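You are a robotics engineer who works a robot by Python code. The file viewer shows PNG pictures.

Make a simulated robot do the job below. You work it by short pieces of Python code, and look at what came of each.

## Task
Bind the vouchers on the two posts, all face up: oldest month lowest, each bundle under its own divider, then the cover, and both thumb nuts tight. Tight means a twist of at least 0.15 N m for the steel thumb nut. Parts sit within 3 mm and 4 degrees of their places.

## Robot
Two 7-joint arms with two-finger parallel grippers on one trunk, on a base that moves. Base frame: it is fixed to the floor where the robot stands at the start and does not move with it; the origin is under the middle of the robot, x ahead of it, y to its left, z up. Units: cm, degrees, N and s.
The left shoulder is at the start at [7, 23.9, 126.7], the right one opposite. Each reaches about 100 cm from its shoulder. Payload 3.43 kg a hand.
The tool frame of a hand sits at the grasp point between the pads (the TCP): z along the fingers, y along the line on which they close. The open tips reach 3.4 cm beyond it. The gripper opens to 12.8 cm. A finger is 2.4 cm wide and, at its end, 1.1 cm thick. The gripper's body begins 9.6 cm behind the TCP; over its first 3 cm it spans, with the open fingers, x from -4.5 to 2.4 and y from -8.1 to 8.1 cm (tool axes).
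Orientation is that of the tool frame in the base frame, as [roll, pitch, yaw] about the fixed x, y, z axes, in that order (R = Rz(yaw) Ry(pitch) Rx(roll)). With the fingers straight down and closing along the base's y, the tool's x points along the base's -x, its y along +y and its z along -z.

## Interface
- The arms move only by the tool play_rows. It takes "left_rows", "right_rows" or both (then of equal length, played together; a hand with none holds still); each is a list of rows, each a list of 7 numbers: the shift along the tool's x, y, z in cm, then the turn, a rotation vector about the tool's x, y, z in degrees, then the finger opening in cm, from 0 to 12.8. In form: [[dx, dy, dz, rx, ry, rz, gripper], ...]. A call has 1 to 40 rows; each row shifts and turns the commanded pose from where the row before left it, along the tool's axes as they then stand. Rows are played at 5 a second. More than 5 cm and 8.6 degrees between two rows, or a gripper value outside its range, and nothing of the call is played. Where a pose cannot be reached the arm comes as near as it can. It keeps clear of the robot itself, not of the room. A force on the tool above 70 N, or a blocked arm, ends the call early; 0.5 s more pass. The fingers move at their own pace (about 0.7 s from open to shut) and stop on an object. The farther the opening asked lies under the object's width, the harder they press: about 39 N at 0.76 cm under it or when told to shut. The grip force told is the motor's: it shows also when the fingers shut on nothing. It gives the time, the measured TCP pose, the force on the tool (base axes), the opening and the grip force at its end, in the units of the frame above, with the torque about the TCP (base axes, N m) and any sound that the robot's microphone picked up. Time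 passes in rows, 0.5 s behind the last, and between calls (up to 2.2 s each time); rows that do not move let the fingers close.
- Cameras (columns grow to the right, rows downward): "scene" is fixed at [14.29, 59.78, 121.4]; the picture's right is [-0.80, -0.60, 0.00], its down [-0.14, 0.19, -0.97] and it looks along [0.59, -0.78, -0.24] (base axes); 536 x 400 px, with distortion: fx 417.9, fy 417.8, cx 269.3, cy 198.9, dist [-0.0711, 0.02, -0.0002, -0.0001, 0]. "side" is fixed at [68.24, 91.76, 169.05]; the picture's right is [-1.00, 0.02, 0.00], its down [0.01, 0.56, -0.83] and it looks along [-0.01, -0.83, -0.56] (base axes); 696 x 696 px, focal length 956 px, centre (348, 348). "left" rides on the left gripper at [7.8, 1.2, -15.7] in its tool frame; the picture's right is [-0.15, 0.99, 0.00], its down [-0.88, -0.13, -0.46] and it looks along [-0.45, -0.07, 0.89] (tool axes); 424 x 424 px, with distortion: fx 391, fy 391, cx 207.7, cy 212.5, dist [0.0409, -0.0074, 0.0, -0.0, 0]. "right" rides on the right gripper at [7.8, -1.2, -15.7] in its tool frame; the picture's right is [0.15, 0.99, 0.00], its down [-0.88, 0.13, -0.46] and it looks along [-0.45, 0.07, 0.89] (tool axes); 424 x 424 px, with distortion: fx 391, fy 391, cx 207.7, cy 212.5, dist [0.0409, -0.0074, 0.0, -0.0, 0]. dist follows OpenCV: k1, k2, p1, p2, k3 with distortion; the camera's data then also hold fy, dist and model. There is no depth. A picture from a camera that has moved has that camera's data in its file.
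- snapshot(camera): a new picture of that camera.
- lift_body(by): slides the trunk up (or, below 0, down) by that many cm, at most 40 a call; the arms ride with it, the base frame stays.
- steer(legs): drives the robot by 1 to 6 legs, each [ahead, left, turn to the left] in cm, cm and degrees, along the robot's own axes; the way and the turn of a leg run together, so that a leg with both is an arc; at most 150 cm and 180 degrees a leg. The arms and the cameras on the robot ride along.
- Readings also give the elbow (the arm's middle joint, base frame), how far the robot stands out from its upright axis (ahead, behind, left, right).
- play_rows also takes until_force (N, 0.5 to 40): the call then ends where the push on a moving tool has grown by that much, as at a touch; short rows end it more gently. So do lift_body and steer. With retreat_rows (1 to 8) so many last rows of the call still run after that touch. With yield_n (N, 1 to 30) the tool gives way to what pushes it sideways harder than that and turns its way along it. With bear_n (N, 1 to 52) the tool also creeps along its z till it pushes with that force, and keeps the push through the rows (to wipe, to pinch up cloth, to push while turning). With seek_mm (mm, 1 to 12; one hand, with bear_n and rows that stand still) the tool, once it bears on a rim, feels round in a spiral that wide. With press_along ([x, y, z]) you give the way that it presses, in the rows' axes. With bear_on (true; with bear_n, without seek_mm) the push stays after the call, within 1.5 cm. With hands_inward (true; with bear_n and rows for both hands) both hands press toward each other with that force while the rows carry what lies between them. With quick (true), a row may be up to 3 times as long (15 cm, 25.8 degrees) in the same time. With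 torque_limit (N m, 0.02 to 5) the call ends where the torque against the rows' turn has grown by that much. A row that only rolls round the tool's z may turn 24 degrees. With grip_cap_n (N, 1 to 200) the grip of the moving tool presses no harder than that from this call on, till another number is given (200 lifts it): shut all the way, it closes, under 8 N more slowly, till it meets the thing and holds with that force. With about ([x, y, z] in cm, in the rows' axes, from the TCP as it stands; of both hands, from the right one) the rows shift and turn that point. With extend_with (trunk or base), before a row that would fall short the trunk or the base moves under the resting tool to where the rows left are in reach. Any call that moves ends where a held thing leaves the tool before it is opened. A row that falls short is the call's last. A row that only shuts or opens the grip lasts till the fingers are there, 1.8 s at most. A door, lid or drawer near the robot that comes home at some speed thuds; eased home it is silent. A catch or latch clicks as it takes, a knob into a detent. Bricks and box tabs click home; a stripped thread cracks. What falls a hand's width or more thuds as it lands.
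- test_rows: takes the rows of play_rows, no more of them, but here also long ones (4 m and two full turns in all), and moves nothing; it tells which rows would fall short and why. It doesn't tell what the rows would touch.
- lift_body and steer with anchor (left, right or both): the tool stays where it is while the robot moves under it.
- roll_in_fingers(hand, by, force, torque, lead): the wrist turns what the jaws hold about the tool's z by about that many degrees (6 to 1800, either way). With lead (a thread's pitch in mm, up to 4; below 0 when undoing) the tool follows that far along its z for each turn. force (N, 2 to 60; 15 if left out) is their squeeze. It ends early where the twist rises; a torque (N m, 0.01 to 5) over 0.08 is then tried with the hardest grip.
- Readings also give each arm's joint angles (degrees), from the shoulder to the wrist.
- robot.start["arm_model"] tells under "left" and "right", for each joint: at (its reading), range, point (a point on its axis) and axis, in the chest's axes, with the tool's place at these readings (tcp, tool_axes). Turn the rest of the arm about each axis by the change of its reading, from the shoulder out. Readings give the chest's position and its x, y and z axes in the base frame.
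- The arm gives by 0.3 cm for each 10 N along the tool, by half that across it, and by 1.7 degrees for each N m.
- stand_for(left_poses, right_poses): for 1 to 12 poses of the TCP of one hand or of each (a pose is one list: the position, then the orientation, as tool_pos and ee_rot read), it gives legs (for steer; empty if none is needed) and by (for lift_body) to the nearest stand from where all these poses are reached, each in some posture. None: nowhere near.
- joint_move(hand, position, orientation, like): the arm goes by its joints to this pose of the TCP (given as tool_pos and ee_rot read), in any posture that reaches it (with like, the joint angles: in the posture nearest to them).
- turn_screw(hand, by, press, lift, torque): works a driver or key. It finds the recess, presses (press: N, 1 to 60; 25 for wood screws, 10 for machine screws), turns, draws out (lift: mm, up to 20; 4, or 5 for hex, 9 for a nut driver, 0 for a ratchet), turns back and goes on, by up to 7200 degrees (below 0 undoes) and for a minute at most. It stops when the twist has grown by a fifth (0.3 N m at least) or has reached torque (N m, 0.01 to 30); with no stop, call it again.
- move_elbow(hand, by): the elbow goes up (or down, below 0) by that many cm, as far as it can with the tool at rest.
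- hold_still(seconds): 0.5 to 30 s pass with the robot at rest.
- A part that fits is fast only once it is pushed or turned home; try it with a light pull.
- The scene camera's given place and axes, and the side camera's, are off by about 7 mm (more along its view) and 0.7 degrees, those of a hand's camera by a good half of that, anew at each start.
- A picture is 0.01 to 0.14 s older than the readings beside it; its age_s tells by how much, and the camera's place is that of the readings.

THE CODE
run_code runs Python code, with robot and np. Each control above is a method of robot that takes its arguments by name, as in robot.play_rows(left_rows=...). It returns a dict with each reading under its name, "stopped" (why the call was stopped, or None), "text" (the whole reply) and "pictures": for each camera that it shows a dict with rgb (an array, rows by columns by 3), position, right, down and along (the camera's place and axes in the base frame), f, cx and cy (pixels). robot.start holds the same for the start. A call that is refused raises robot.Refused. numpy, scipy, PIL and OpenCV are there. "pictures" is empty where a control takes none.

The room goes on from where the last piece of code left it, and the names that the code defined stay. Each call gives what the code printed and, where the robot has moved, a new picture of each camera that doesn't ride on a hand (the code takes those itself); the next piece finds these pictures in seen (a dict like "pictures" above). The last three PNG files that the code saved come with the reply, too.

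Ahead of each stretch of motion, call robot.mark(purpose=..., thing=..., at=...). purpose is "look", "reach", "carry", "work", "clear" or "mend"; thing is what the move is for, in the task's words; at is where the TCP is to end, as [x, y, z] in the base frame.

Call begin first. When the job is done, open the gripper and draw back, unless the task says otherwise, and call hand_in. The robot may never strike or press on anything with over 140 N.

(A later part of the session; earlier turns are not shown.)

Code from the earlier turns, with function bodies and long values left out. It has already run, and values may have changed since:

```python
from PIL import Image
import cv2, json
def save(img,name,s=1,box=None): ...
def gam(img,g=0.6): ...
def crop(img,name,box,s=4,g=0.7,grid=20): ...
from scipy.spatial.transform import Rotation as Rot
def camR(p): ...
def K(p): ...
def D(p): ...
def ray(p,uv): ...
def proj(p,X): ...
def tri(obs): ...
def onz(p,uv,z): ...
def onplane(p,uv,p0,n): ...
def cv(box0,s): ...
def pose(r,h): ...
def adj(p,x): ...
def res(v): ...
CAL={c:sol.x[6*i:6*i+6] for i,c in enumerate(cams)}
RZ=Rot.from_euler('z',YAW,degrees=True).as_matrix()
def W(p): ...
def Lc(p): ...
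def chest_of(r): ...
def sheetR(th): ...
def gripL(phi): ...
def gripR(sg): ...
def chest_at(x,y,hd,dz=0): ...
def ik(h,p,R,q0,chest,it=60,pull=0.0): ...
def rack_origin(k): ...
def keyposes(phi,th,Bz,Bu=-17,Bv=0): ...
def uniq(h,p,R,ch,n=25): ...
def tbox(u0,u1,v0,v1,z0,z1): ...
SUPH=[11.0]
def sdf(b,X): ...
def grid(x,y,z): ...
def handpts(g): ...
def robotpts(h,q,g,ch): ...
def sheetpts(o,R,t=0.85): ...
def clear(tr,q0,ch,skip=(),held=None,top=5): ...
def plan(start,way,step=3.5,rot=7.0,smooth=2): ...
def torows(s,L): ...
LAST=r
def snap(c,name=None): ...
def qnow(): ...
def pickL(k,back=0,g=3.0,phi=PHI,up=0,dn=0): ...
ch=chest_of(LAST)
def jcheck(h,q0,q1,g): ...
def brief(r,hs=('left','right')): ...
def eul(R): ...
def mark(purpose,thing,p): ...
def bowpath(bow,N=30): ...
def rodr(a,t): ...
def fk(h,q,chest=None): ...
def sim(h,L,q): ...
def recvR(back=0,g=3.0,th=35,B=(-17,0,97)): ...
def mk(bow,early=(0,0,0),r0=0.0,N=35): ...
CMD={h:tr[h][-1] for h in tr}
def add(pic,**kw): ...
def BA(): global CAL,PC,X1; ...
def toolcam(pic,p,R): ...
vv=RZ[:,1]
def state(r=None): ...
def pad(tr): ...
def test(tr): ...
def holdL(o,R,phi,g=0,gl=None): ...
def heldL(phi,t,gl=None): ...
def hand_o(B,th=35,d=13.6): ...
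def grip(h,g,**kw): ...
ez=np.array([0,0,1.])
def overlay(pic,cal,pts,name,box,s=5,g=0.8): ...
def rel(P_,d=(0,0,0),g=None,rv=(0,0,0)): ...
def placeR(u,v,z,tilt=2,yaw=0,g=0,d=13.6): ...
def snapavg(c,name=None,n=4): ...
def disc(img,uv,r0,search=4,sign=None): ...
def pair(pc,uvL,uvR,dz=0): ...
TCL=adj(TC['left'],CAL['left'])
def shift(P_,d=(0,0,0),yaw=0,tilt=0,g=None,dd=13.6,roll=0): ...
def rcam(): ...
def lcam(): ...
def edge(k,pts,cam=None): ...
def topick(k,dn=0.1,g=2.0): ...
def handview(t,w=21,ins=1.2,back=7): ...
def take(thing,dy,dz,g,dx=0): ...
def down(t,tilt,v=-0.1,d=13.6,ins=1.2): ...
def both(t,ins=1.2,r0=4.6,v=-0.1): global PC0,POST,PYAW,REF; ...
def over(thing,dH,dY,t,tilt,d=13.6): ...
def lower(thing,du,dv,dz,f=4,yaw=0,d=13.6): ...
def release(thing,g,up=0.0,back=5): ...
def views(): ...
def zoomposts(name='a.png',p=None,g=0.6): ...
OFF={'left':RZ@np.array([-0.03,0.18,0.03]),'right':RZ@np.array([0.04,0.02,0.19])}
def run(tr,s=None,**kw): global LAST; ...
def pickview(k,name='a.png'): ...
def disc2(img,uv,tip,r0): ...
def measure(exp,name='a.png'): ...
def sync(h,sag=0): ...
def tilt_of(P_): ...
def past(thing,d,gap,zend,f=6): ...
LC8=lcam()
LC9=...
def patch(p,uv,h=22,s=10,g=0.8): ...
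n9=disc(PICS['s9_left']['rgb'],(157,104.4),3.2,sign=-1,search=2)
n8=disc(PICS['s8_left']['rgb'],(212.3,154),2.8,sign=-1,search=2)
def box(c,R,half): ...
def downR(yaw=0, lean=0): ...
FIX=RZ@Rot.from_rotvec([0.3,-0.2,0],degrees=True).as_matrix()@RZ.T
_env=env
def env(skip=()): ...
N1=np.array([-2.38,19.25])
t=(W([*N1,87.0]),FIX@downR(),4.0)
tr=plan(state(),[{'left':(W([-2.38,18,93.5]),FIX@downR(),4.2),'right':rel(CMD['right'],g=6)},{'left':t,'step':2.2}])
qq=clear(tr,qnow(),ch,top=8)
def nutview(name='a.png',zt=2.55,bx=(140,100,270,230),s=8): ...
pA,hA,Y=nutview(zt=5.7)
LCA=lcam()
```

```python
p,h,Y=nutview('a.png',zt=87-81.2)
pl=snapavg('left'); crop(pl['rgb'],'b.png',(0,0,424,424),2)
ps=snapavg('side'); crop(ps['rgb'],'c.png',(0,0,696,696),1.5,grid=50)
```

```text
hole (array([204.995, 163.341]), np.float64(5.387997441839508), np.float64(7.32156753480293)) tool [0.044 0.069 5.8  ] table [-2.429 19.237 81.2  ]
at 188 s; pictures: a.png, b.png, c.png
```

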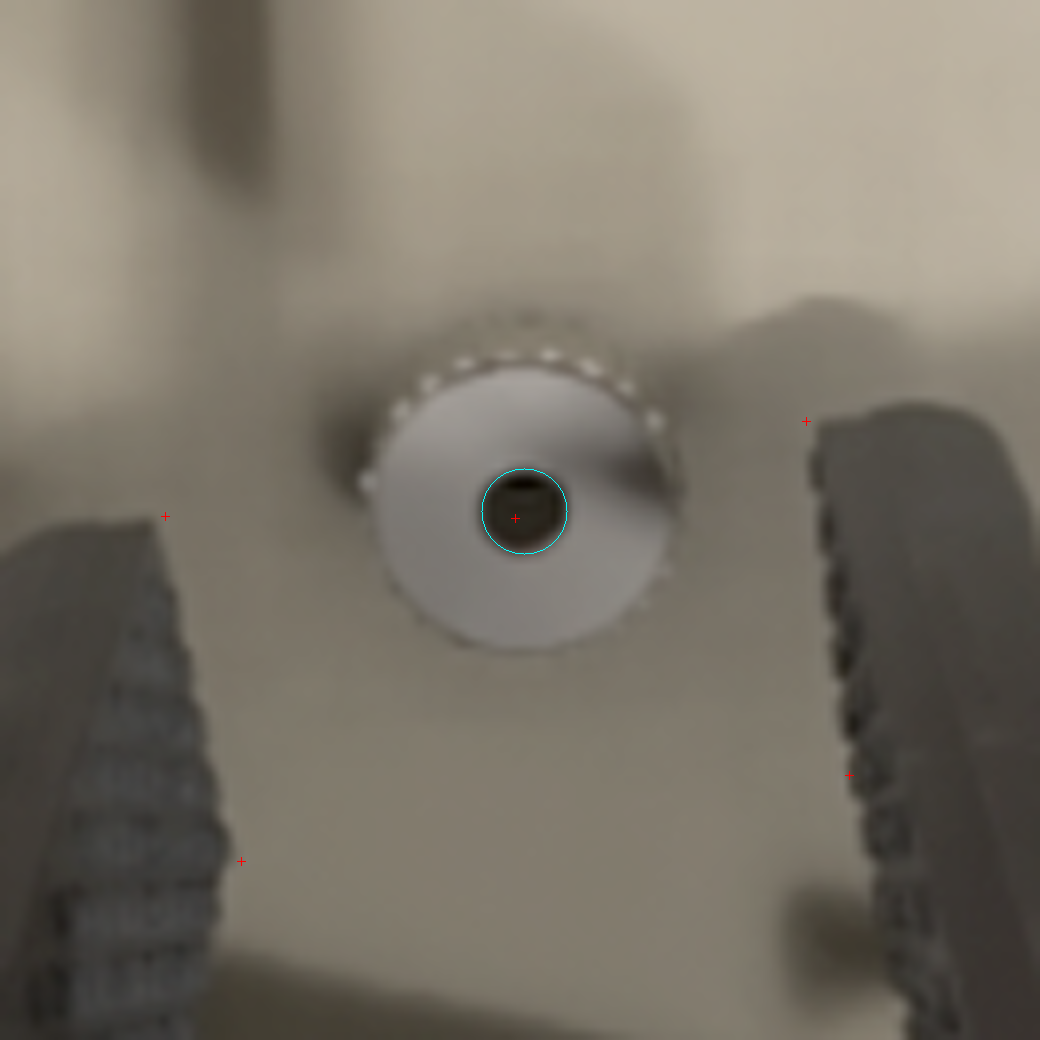

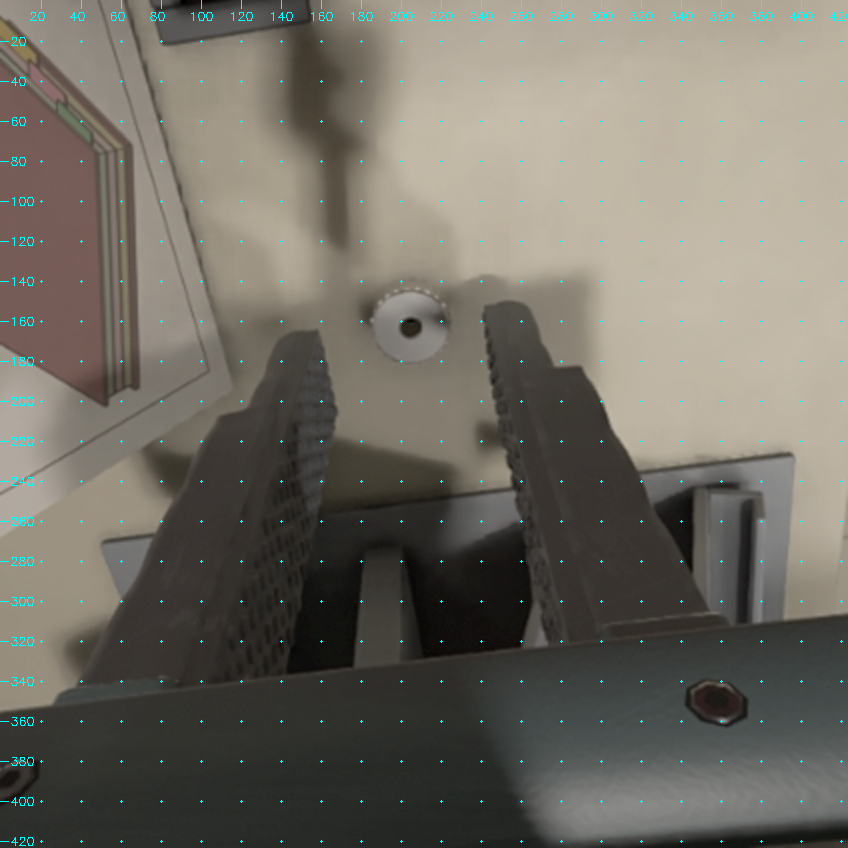

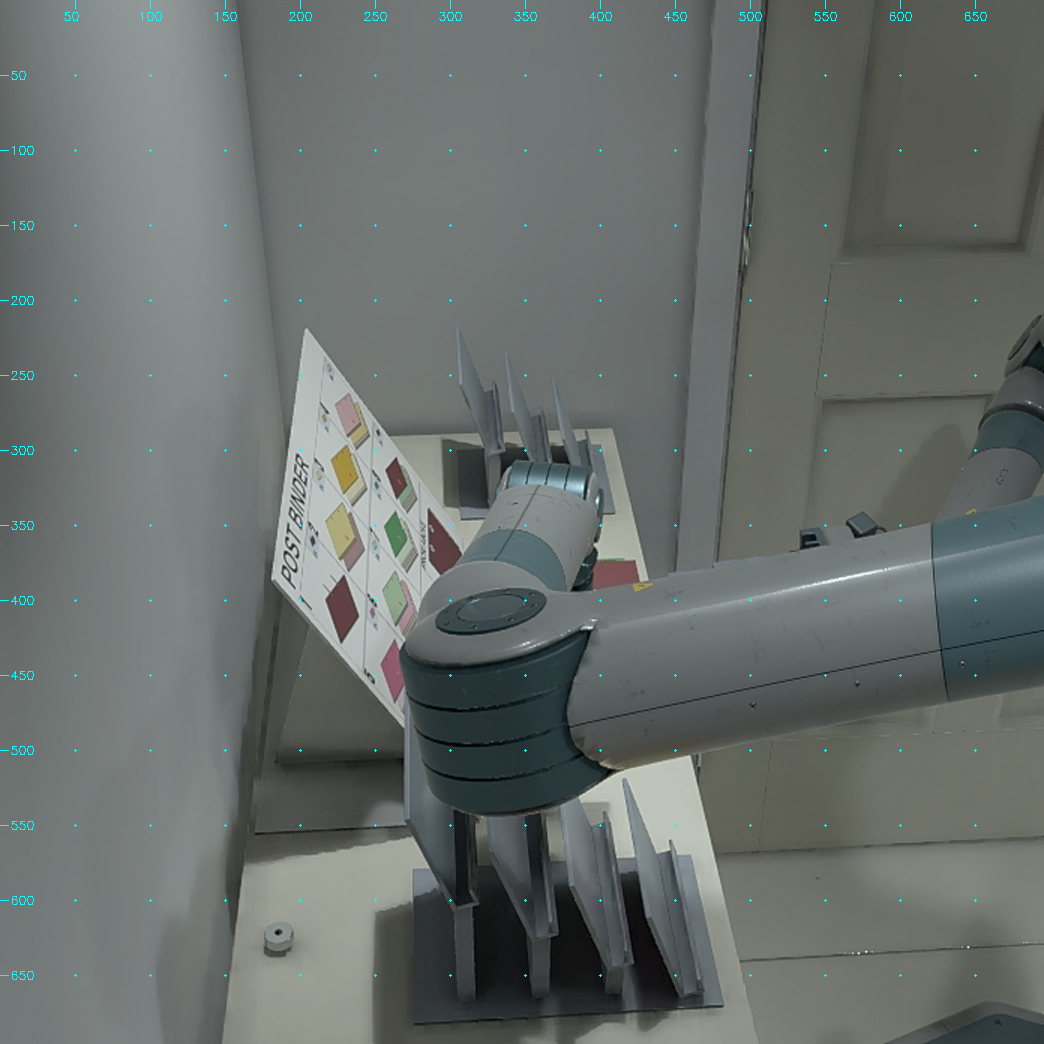

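```python
P=(W([-2.41,19.24,83.85]),CMD['left'][1],3.4)
mark('reach','first thumb nut',P[0])
tr=plan(state(),[{'left':P,'n':3}],smooth=1)
r=run(tr,until_force=6)
p,h,Y=nutview('a.png',zt=83.85-81.2,bx=(140,120,270,250))
NV1=(dict(lcam()),h.copy())
ps=snapavg('scene'); 
uv=proj(adj(ps,CAL['scene']),P[0]+np.array([0,0,-3])); print(uv)
uv=np.ravel(uv); crop(ps['rgb'],'b.png',(int(uv[0])-40,int(uv[1])-40,int(uv[0])+40,min(400,int(uv[1])+30)),10,grid=10)
```

```text
t 189.7 stopped None chest z 126.67 []
  left [-2.581 19.468 83.84 ] F [-0.2, 0.4, -0.8] T [-0.03, -0.02, -0.03] gap 3.37 0.2 q [  79.   32. -106.  107. -106.   72.   14.] elb [  2.  51. 119.]
  err left [-0.171  0.228 -0.01 ] [-0.     0.3    0.101]
hole (array([204.764, 183.326]), np.float64(7.204045858350108), np.float64(9.81180318385077)) tool [0.152 0.074 2.65 ] table [-2.475 19.102 81.199]
[229.635 303.231]
at 190 s; pictures: scene, side, a.png, b.png
```

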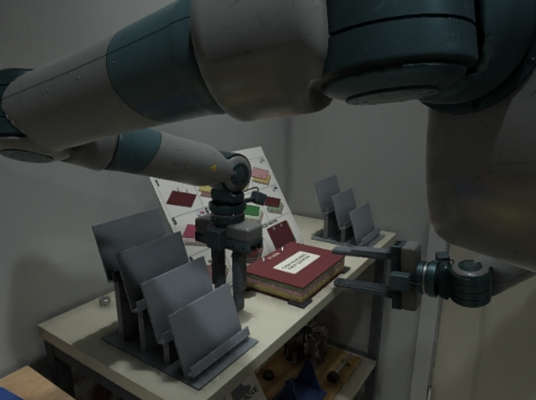

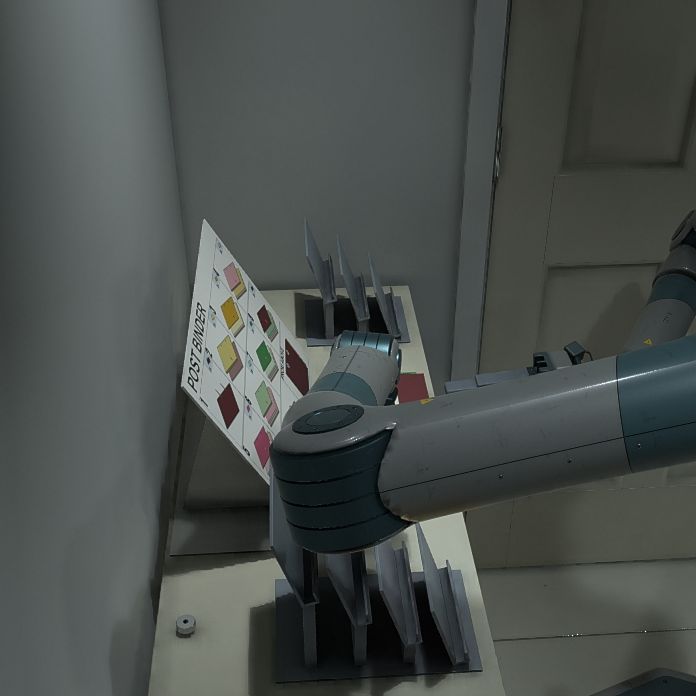

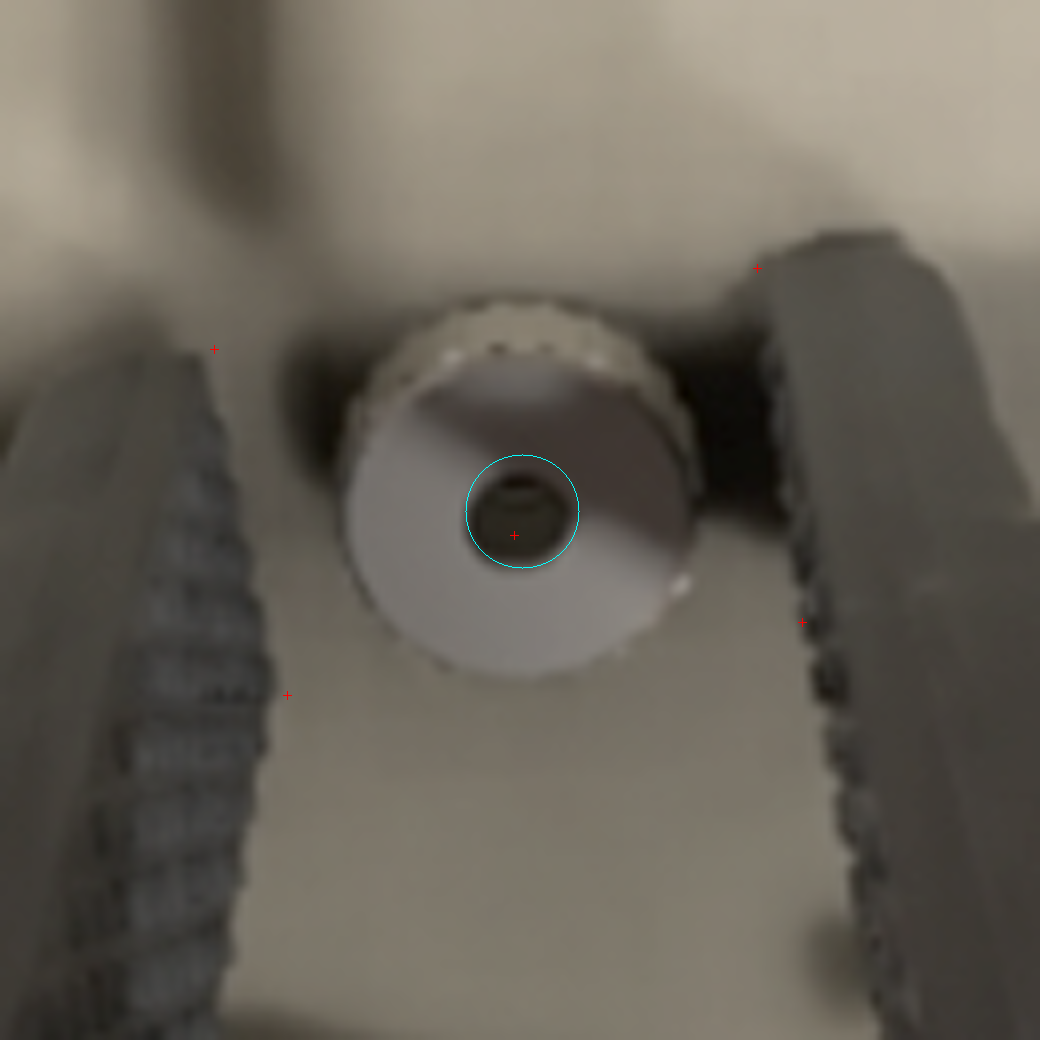

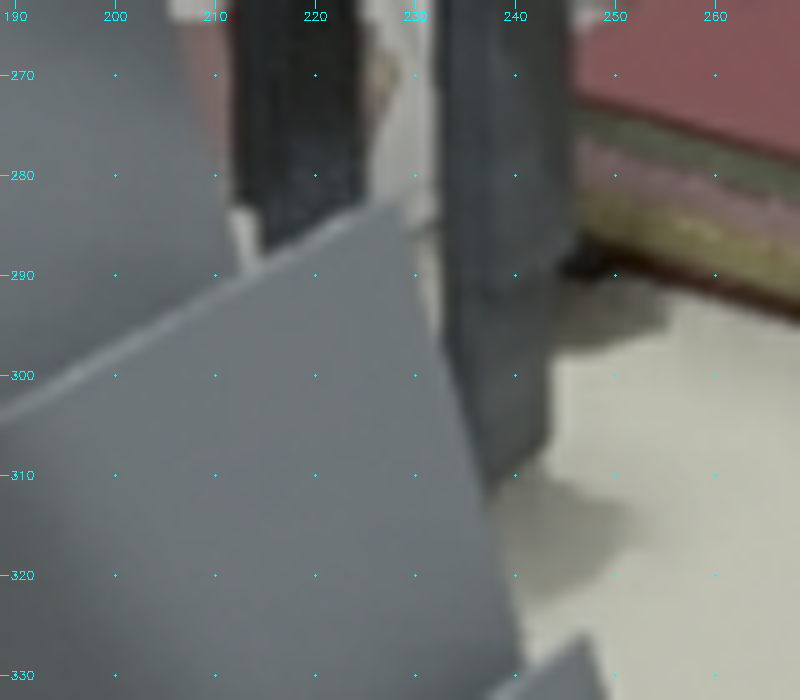

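```python
P0=rel(CMD['left'],(0.07,0.02,0),g=0)
r=run({'left':[P0,P0,P0]},grip_cap_n=200)
p,h,Y=nutview('a.png',zt=83.85-81.2,bx=(140,120,270,250))
R=CMD['left'][1]
way=[{'left':(W([-2.4,19.0,87.5]),R,0),'step':2.0},{'left':(W([-1.8,13,91.5]),R,0)},{'left':(W([-0.3,0,92.3]),R,0)},{'left':(W([0.2,-4.3,92.0]),R,0),'step':2.2}]
tr=plan(state(),way)
test(tr); print(clear(tr,qnow(),ch))
```

```text
t 190.7 stopped None chest z 126.67 []
  left [-2.617 19.36  83.81 ] F [0.0, -0.7, 0.6] T [-0.01, 0.02, 0.01] gap 2.07 38.8 q [  79.   32. -106.  108. -106.   72.   14.] elb [  1.  51. 119.]
  text: ['left_mean force: [-0.07, 0.35, -0.08]', 'right_mean force: [0.36, 0.23, -0.33]']
  err left [-0.187  0.19  -0.04 ] [-0.4    0.099  0.3  ]
hole (array([204.567, 182.091]), np.float64(9.399762266177914), np.float64(6.732165914774196)) tool [0.218 0.075 2.65 ] table [-2.495 18.966 81.198]
every row is in reach
rows 13 [(('left', 'fing', 'table'), 0.7, 0), (('left', 'body', 'marD_sup'), 2.9, 0), (('left', 'fing', 'posts'), 3.5, 11), (('left', 'fing', 'stack'), 3.9, 5), (('left', 'body', 'cov_sup'), 4.0, 0)]
left end [ 84.   2. -99.  67. -92.  80.   1.] min [  80.    2. -106.   67. -105.   73.    1.] max [ 85.  32. -99. 108. -92.  80.  13.] err 0.0
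{'left': array([ 84.171,   1.766, -98.634,  67.227, -92.184,  79.935,   0.867]), 'right': array([ 20.4,  46.8, -83.9, 123.9, -64.6, -55.3,   8.2])}
at 191 s; pictures: scene, side, a.png
```

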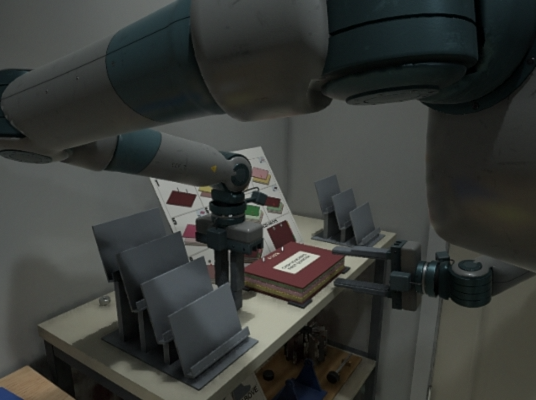

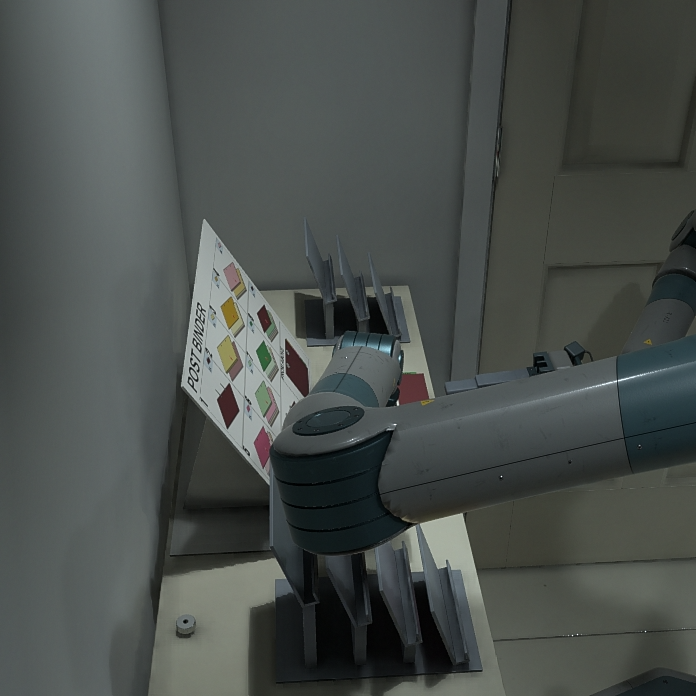

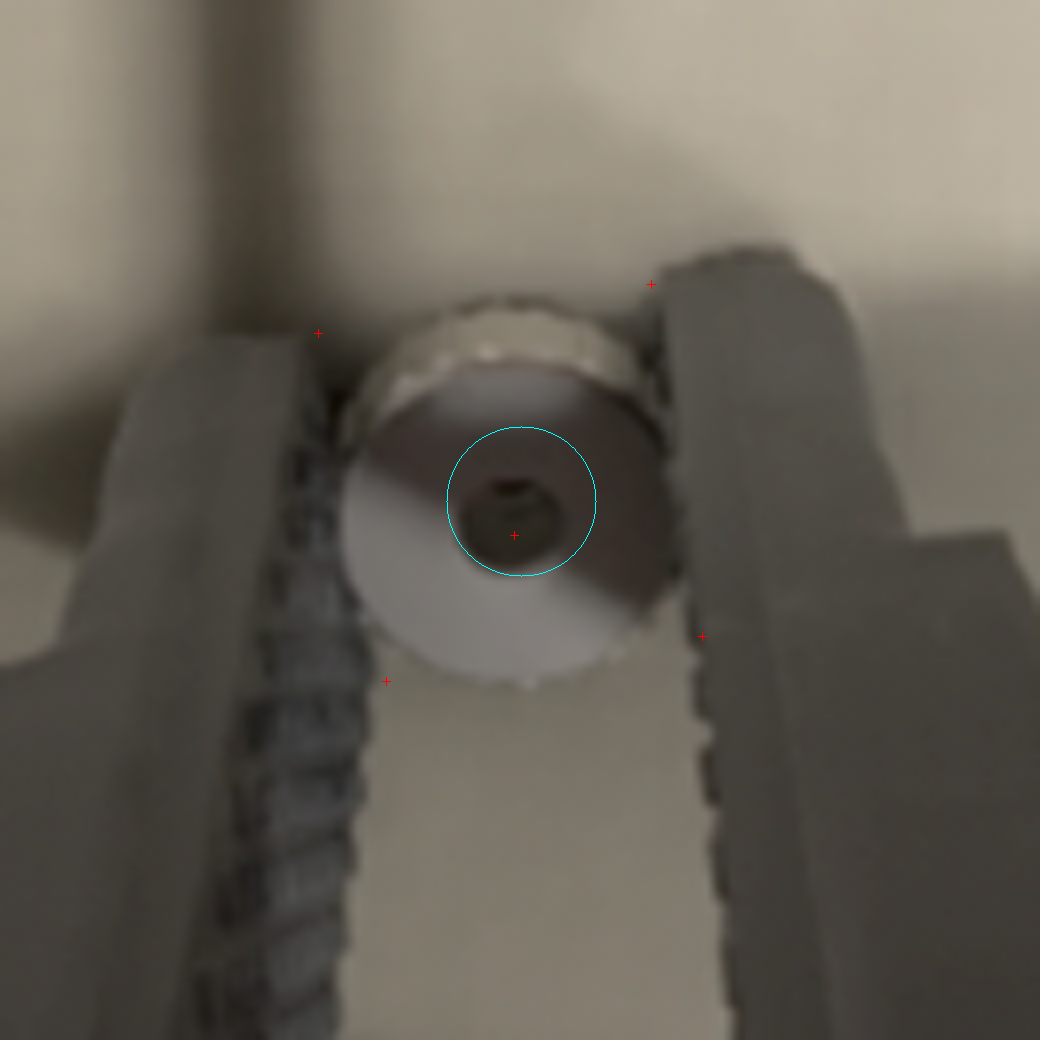

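```python
mark('carry','first thumb nut',W([0.2,-4.3,88.7]))
r=run(tr)
pl=snapavg('left',n=6); crop(pl['rgb'],'a.png',(140,90,270,230),7,grid=10)
pr=snapavg('right',n=6); crop(pr['rgb'],'b.png',(80,0,300,200),5)
print(proj(lcam(),W([0.2,-4.33,85.0])), proj(lcam(),W([0.2,-4.33,84.0])), proj(lcam(),W([0.2,3.65,85.0])))
```

```text
t 193.8 stopped None chest z 126.71 []
  left [ 0.013 -4.197 92.03 ] F [-0.5, 0.4, -0.1] T [0.01, -0.02, 0.02] gap 2.07 38.9 q [ 84.   3. -98.  70. -93.  80.   2.] elb [ -2.  29. 122.]
  err left [-0.187  0.103  0.03 ] [-0.3    0.099  0.3  ]
[204.176 156.101] [204.245 150.677] [222.512 267.242]
at 194 s; pictures: scene, side, a.png, b.png
```

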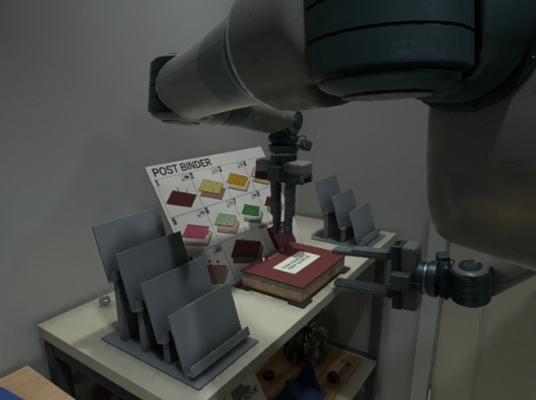

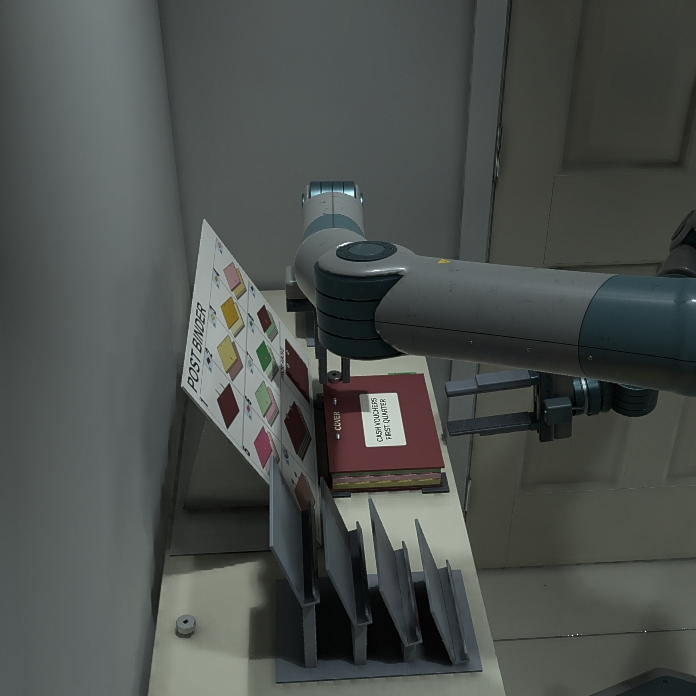

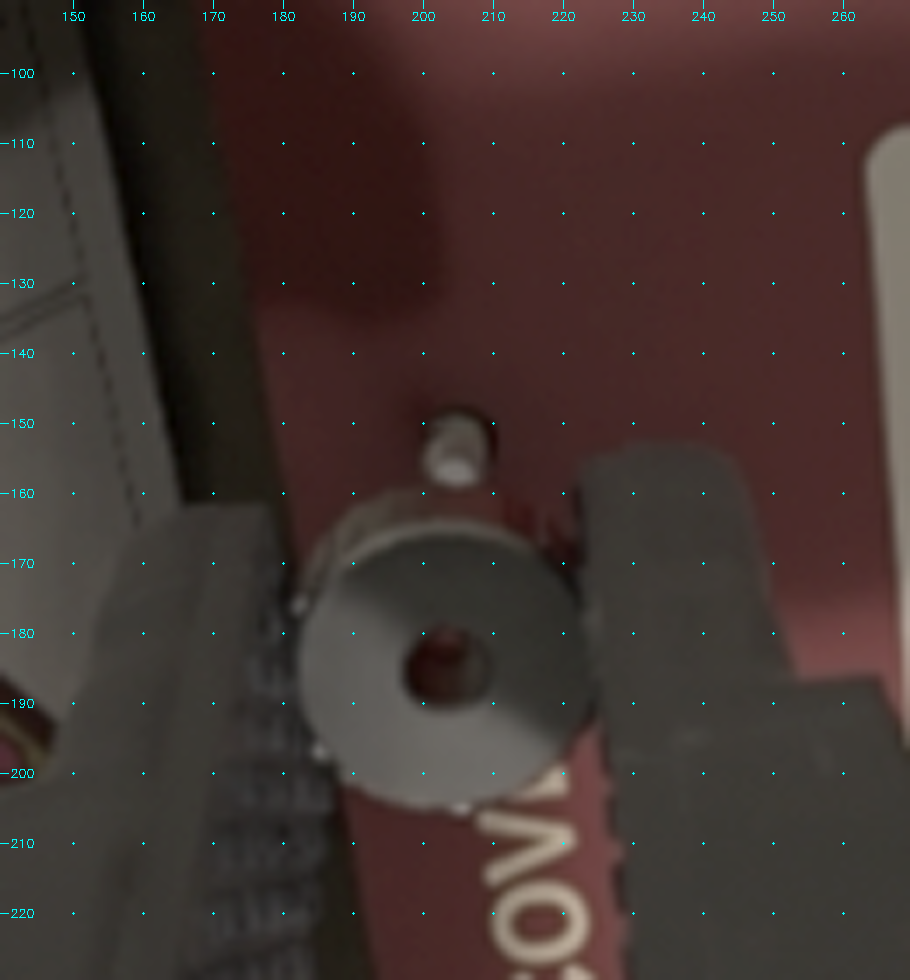

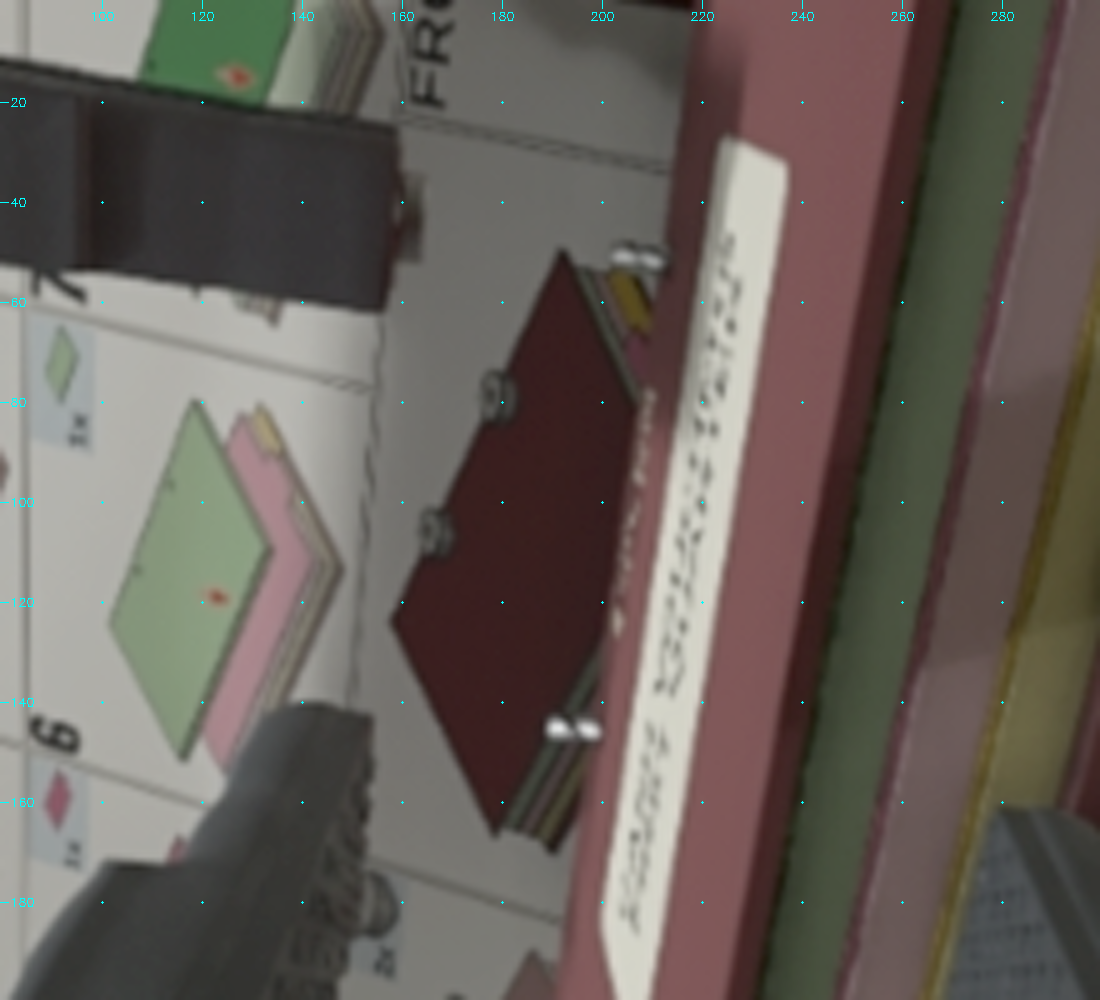

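```python
pr=snapavg('right',n=10)
def rect(pr,v0,z0,name,hw=2.0,zr=(-1.5,6),s=120,u=0.0,g=0.7):
    """right-cam picture rectified on the plane u; picture right = -v, up = z"""
    vs=v0+hw-np.arange(int(2*hw*s))/s; zs=z0+zr[1]-np.arange(int((zr[1]-zr[0])*s))/s
    V,Z=np.meshgrid(vs,zs); Pw=np.array([W([u,0,0])])+V.reshape(-1,1)*vv+Z.reshape(-1,1)*ez
    uv=np.array(proj(rcam(),Pw)).reshape(V.shape+(2,)).astype(np.float32)
    im=np.ascontiguousarray(cv2.remap(gam(pr['rgb'],g),uv[...,0],uv[...,1],cv2.INTER_CUBIC))
    raw=im.copy()
    for v in np.arange(np.ceil((v0-hw)*2)/2,v0+hw,.5):
        X=int(round((v0+hw-v)*s)); cv2.putText(im,'%.1f'%v,(X-14,12),0,0.4,(0,255,255),1)
        for z in np.arange(np.ceil((z0+zr[0])*2)/2,z0+zr[1],.5):
            Y=int(round((z0+zr[1]-z)*s)); cv2.circle(im,(X,Y),1,(0,255,255),-1); cv2.putText(im,'%.1f'%z,(0,Y+4),0,0.4,(0,255,255),1)
    Image.fromarray(im).save(name); return raw,vs,zs
raw,vs,zs=rect(pr,-4,85,'a.png')
print('post by left', Lc(onz(lcam(),(204.6,156.8),85.0)), Lc(onz(lcam(),(204.6,156.8),84.8)))
for zt in (2.55,2.65): print('nut in tool',onplane(TCL,(203.4,185.2),ez*zt,ez))
ps=snapavg('side',n=8); crop(ps['rgb'],'b.png',(305,355,365,445),12,grid=10)
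```

```text
post by left [ 0.182 -4.284 85.   ] [ 0.194 -4.216 84.8  ]
nut in tool [0.107 0.    2.55 ]
nut in tool [ 0.065 -0.007  2.65 ]
at 194 s; pictures: a.png, b.png
```

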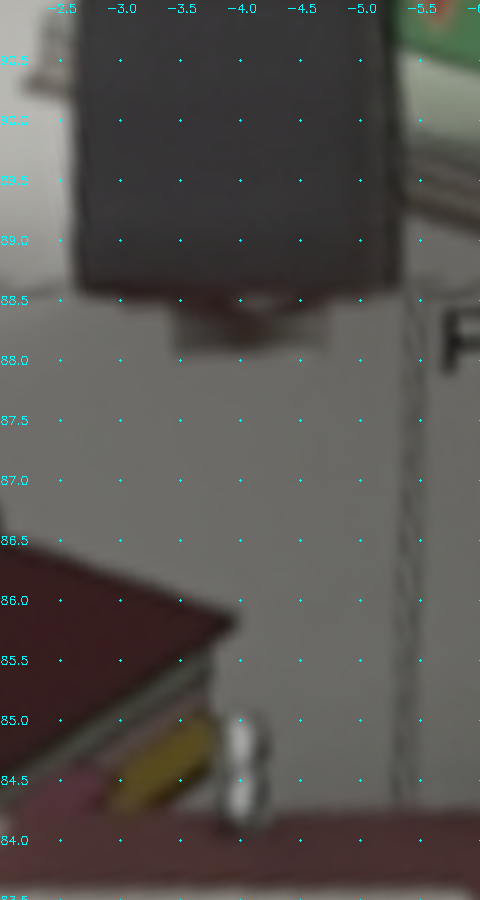

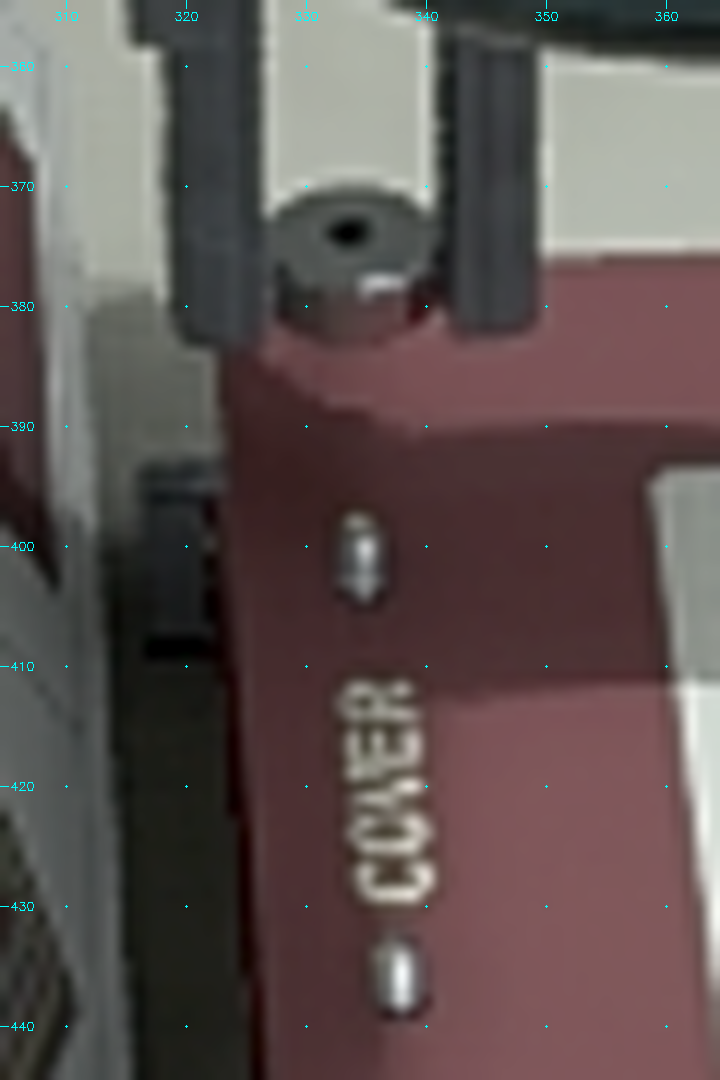

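```python
R=CMD['left'][1]
tr=plan(state(),[{'left':(W([0.19,-4.24,89.15]),R,0),'n':3}],smooth=1)
r=run(tr)
pr=snapavg('right',n=10); raw,vs,zs=rect(pr,-4,85,'a.png',zr=(-1.5,2),s=240)
ps=snapavg('side',n=8); crop(ps['rgb'],'b.png',(305,365,365,445),12,grid=10)
pl=snapavg('left',n=6); crop(pl['rgb'],'c.png',(140,140,280,340),5,grid=10)
print(proj(lcam(),W([0.2,3.68,85.0])))
```

```text
t 195.0 stopped None chest z 126.71 []
  left [ 0.09  -4.071 89.27 ] F [-0.3, -0.1, 0.1] T [0.03, 0.03, 0.01] gap 2.07 38.7 q [ 82.   2. -99.  68. -94.  78.   2.] elb [ -3.  29. 120.]
  err left [-0.1    0.169  0.12 ] [-0.4    0.099  0.3  ]
[224.039 294.008]
at 195 s; pictures: scene, side, a.png, b.png, c.png
```

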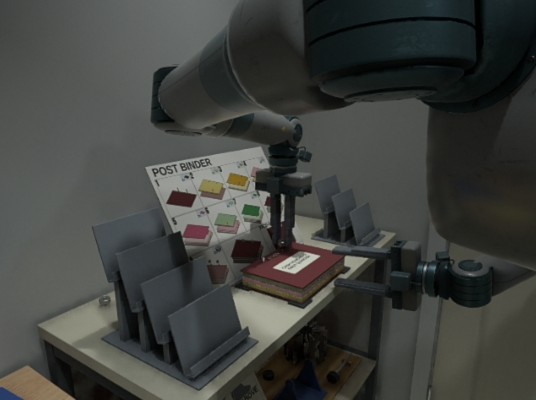

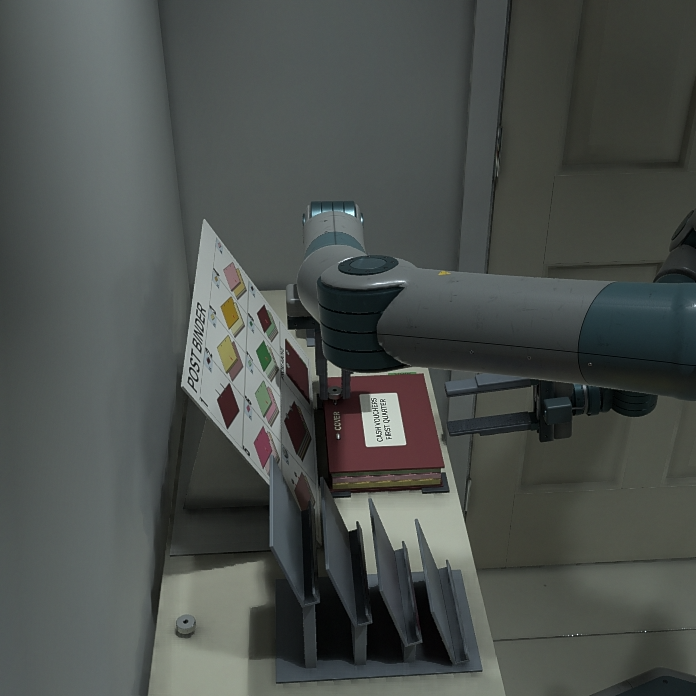

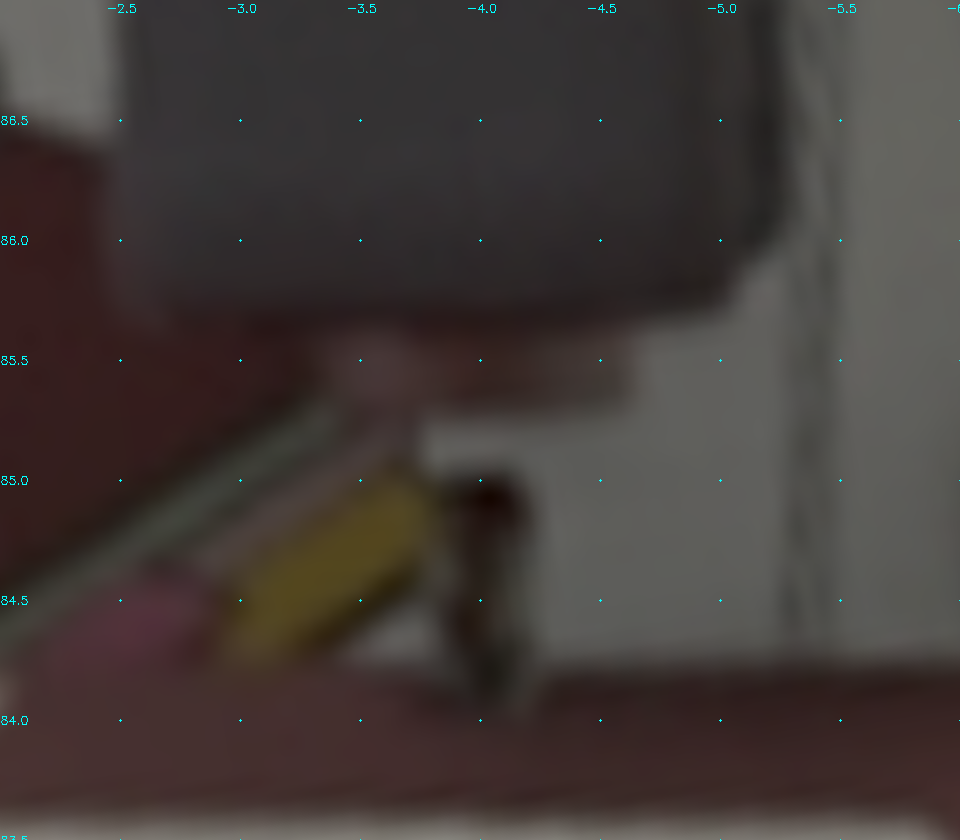

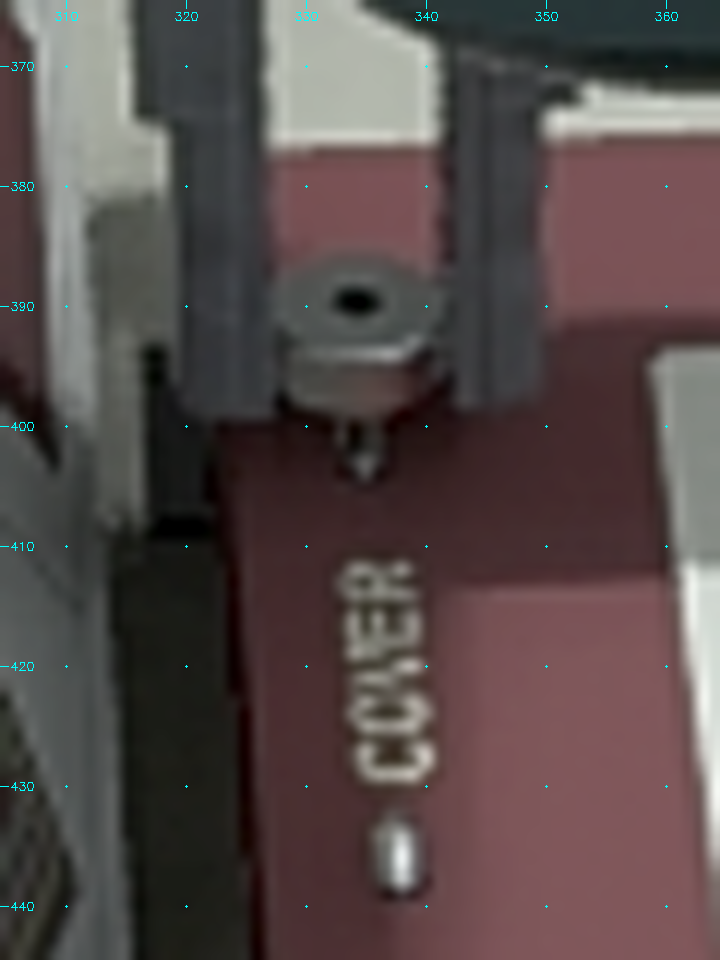

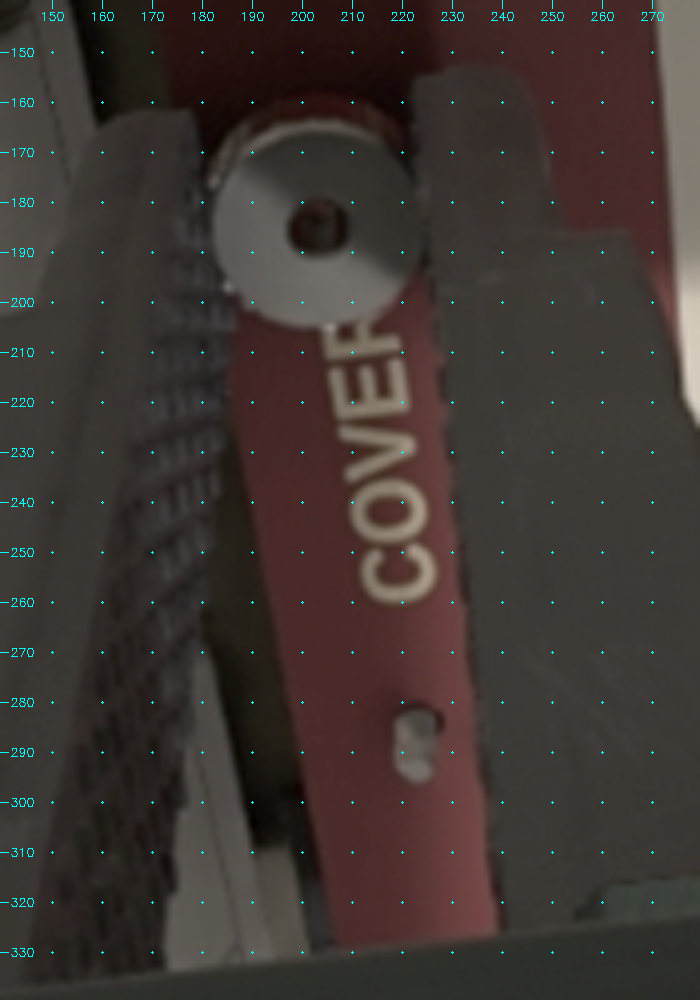

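```python
tr=plan(state(),[{'left':(W([0.17,-4.27,88.95]),R,0),'n':1},{'left':(W([0.17,-4.27,88.35]),R,0),'n':7}],smooth=0)
r=run(tr,until_force=3)
pr=snapavg('right',n=10); raw,vs,zs=rect(pr,-4,85,'a.png',zr=(-1.5,2),s=240)
pl=snapavg('left',n=6); crop(pl['rgb'],'c.png',(160,140,250,230),8,grid=10)
print(r['text'])
```

```text
t 196.9 stopped None chest z 126.71 []
  left [ 0.079 -4.08  88.66 ] F [-0.3, 0.4, 0.2] T [-0.04, 0.0, -0.02] gap 2.07 39.1 q [  81.    2. -100.   68.  -95.   78.    2.] elb [ -3.  29. 120.]
  err left [-0.091  0.19   0.31 ] [-0.4    0.099  0.3  ]
time_s: 196.9
left_tool_pos: [69.65, -20.31, 88.66]
left_ee_rot: [-179.9, -0.1, -86.6]
left_ft_force: [-0.3, 0.4, 0.2]
left_torque: [-0.04, 0.0, -0.02]
left_finger_gap: 2.07
left_gripper_force: 39.1
left_joint angles: [81.4, 2.1, -99.5, 67.8, -94.7, 77.5, 1.9]
left_elbow: [65.0, 12.67, 119.73]
right_tool_pos: [50.16, -17.3, 85.72]
right_ee_rot: [-95.9, 0.0, -86.6]
right_ft_force: [-0.1, 0.9, 0.3]
right_torque: [-0.02, 0.0, -0.03]
right_finger_gap: 6.06
right_gripper_force: 0.0
right_joint angles: [20.3, 46.7, -83.9, 123.8, -64.8, -55.3, 8.2]
right_elbow: [8.68, -45.98, 97.13]
left joints allow a turn about the tool's z of: [170.0, -170.0]
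trunk travel left (down, up): [-74.8, 19.2]
robot x, y, heading: [11.38, 10.21, -21.8]
stands out: [72.6, 29.9, 30.4, 60.3]
chest position: [11.32, 9.84, 126.71]
chest axes: [[0.9295, -0.3689, -0.0036], [0.3689, 0.9295, 0.0013], [0.0029, -0.0026, 1.0]]
at 197 s; pictures: scene, side, a.png, c.png
```

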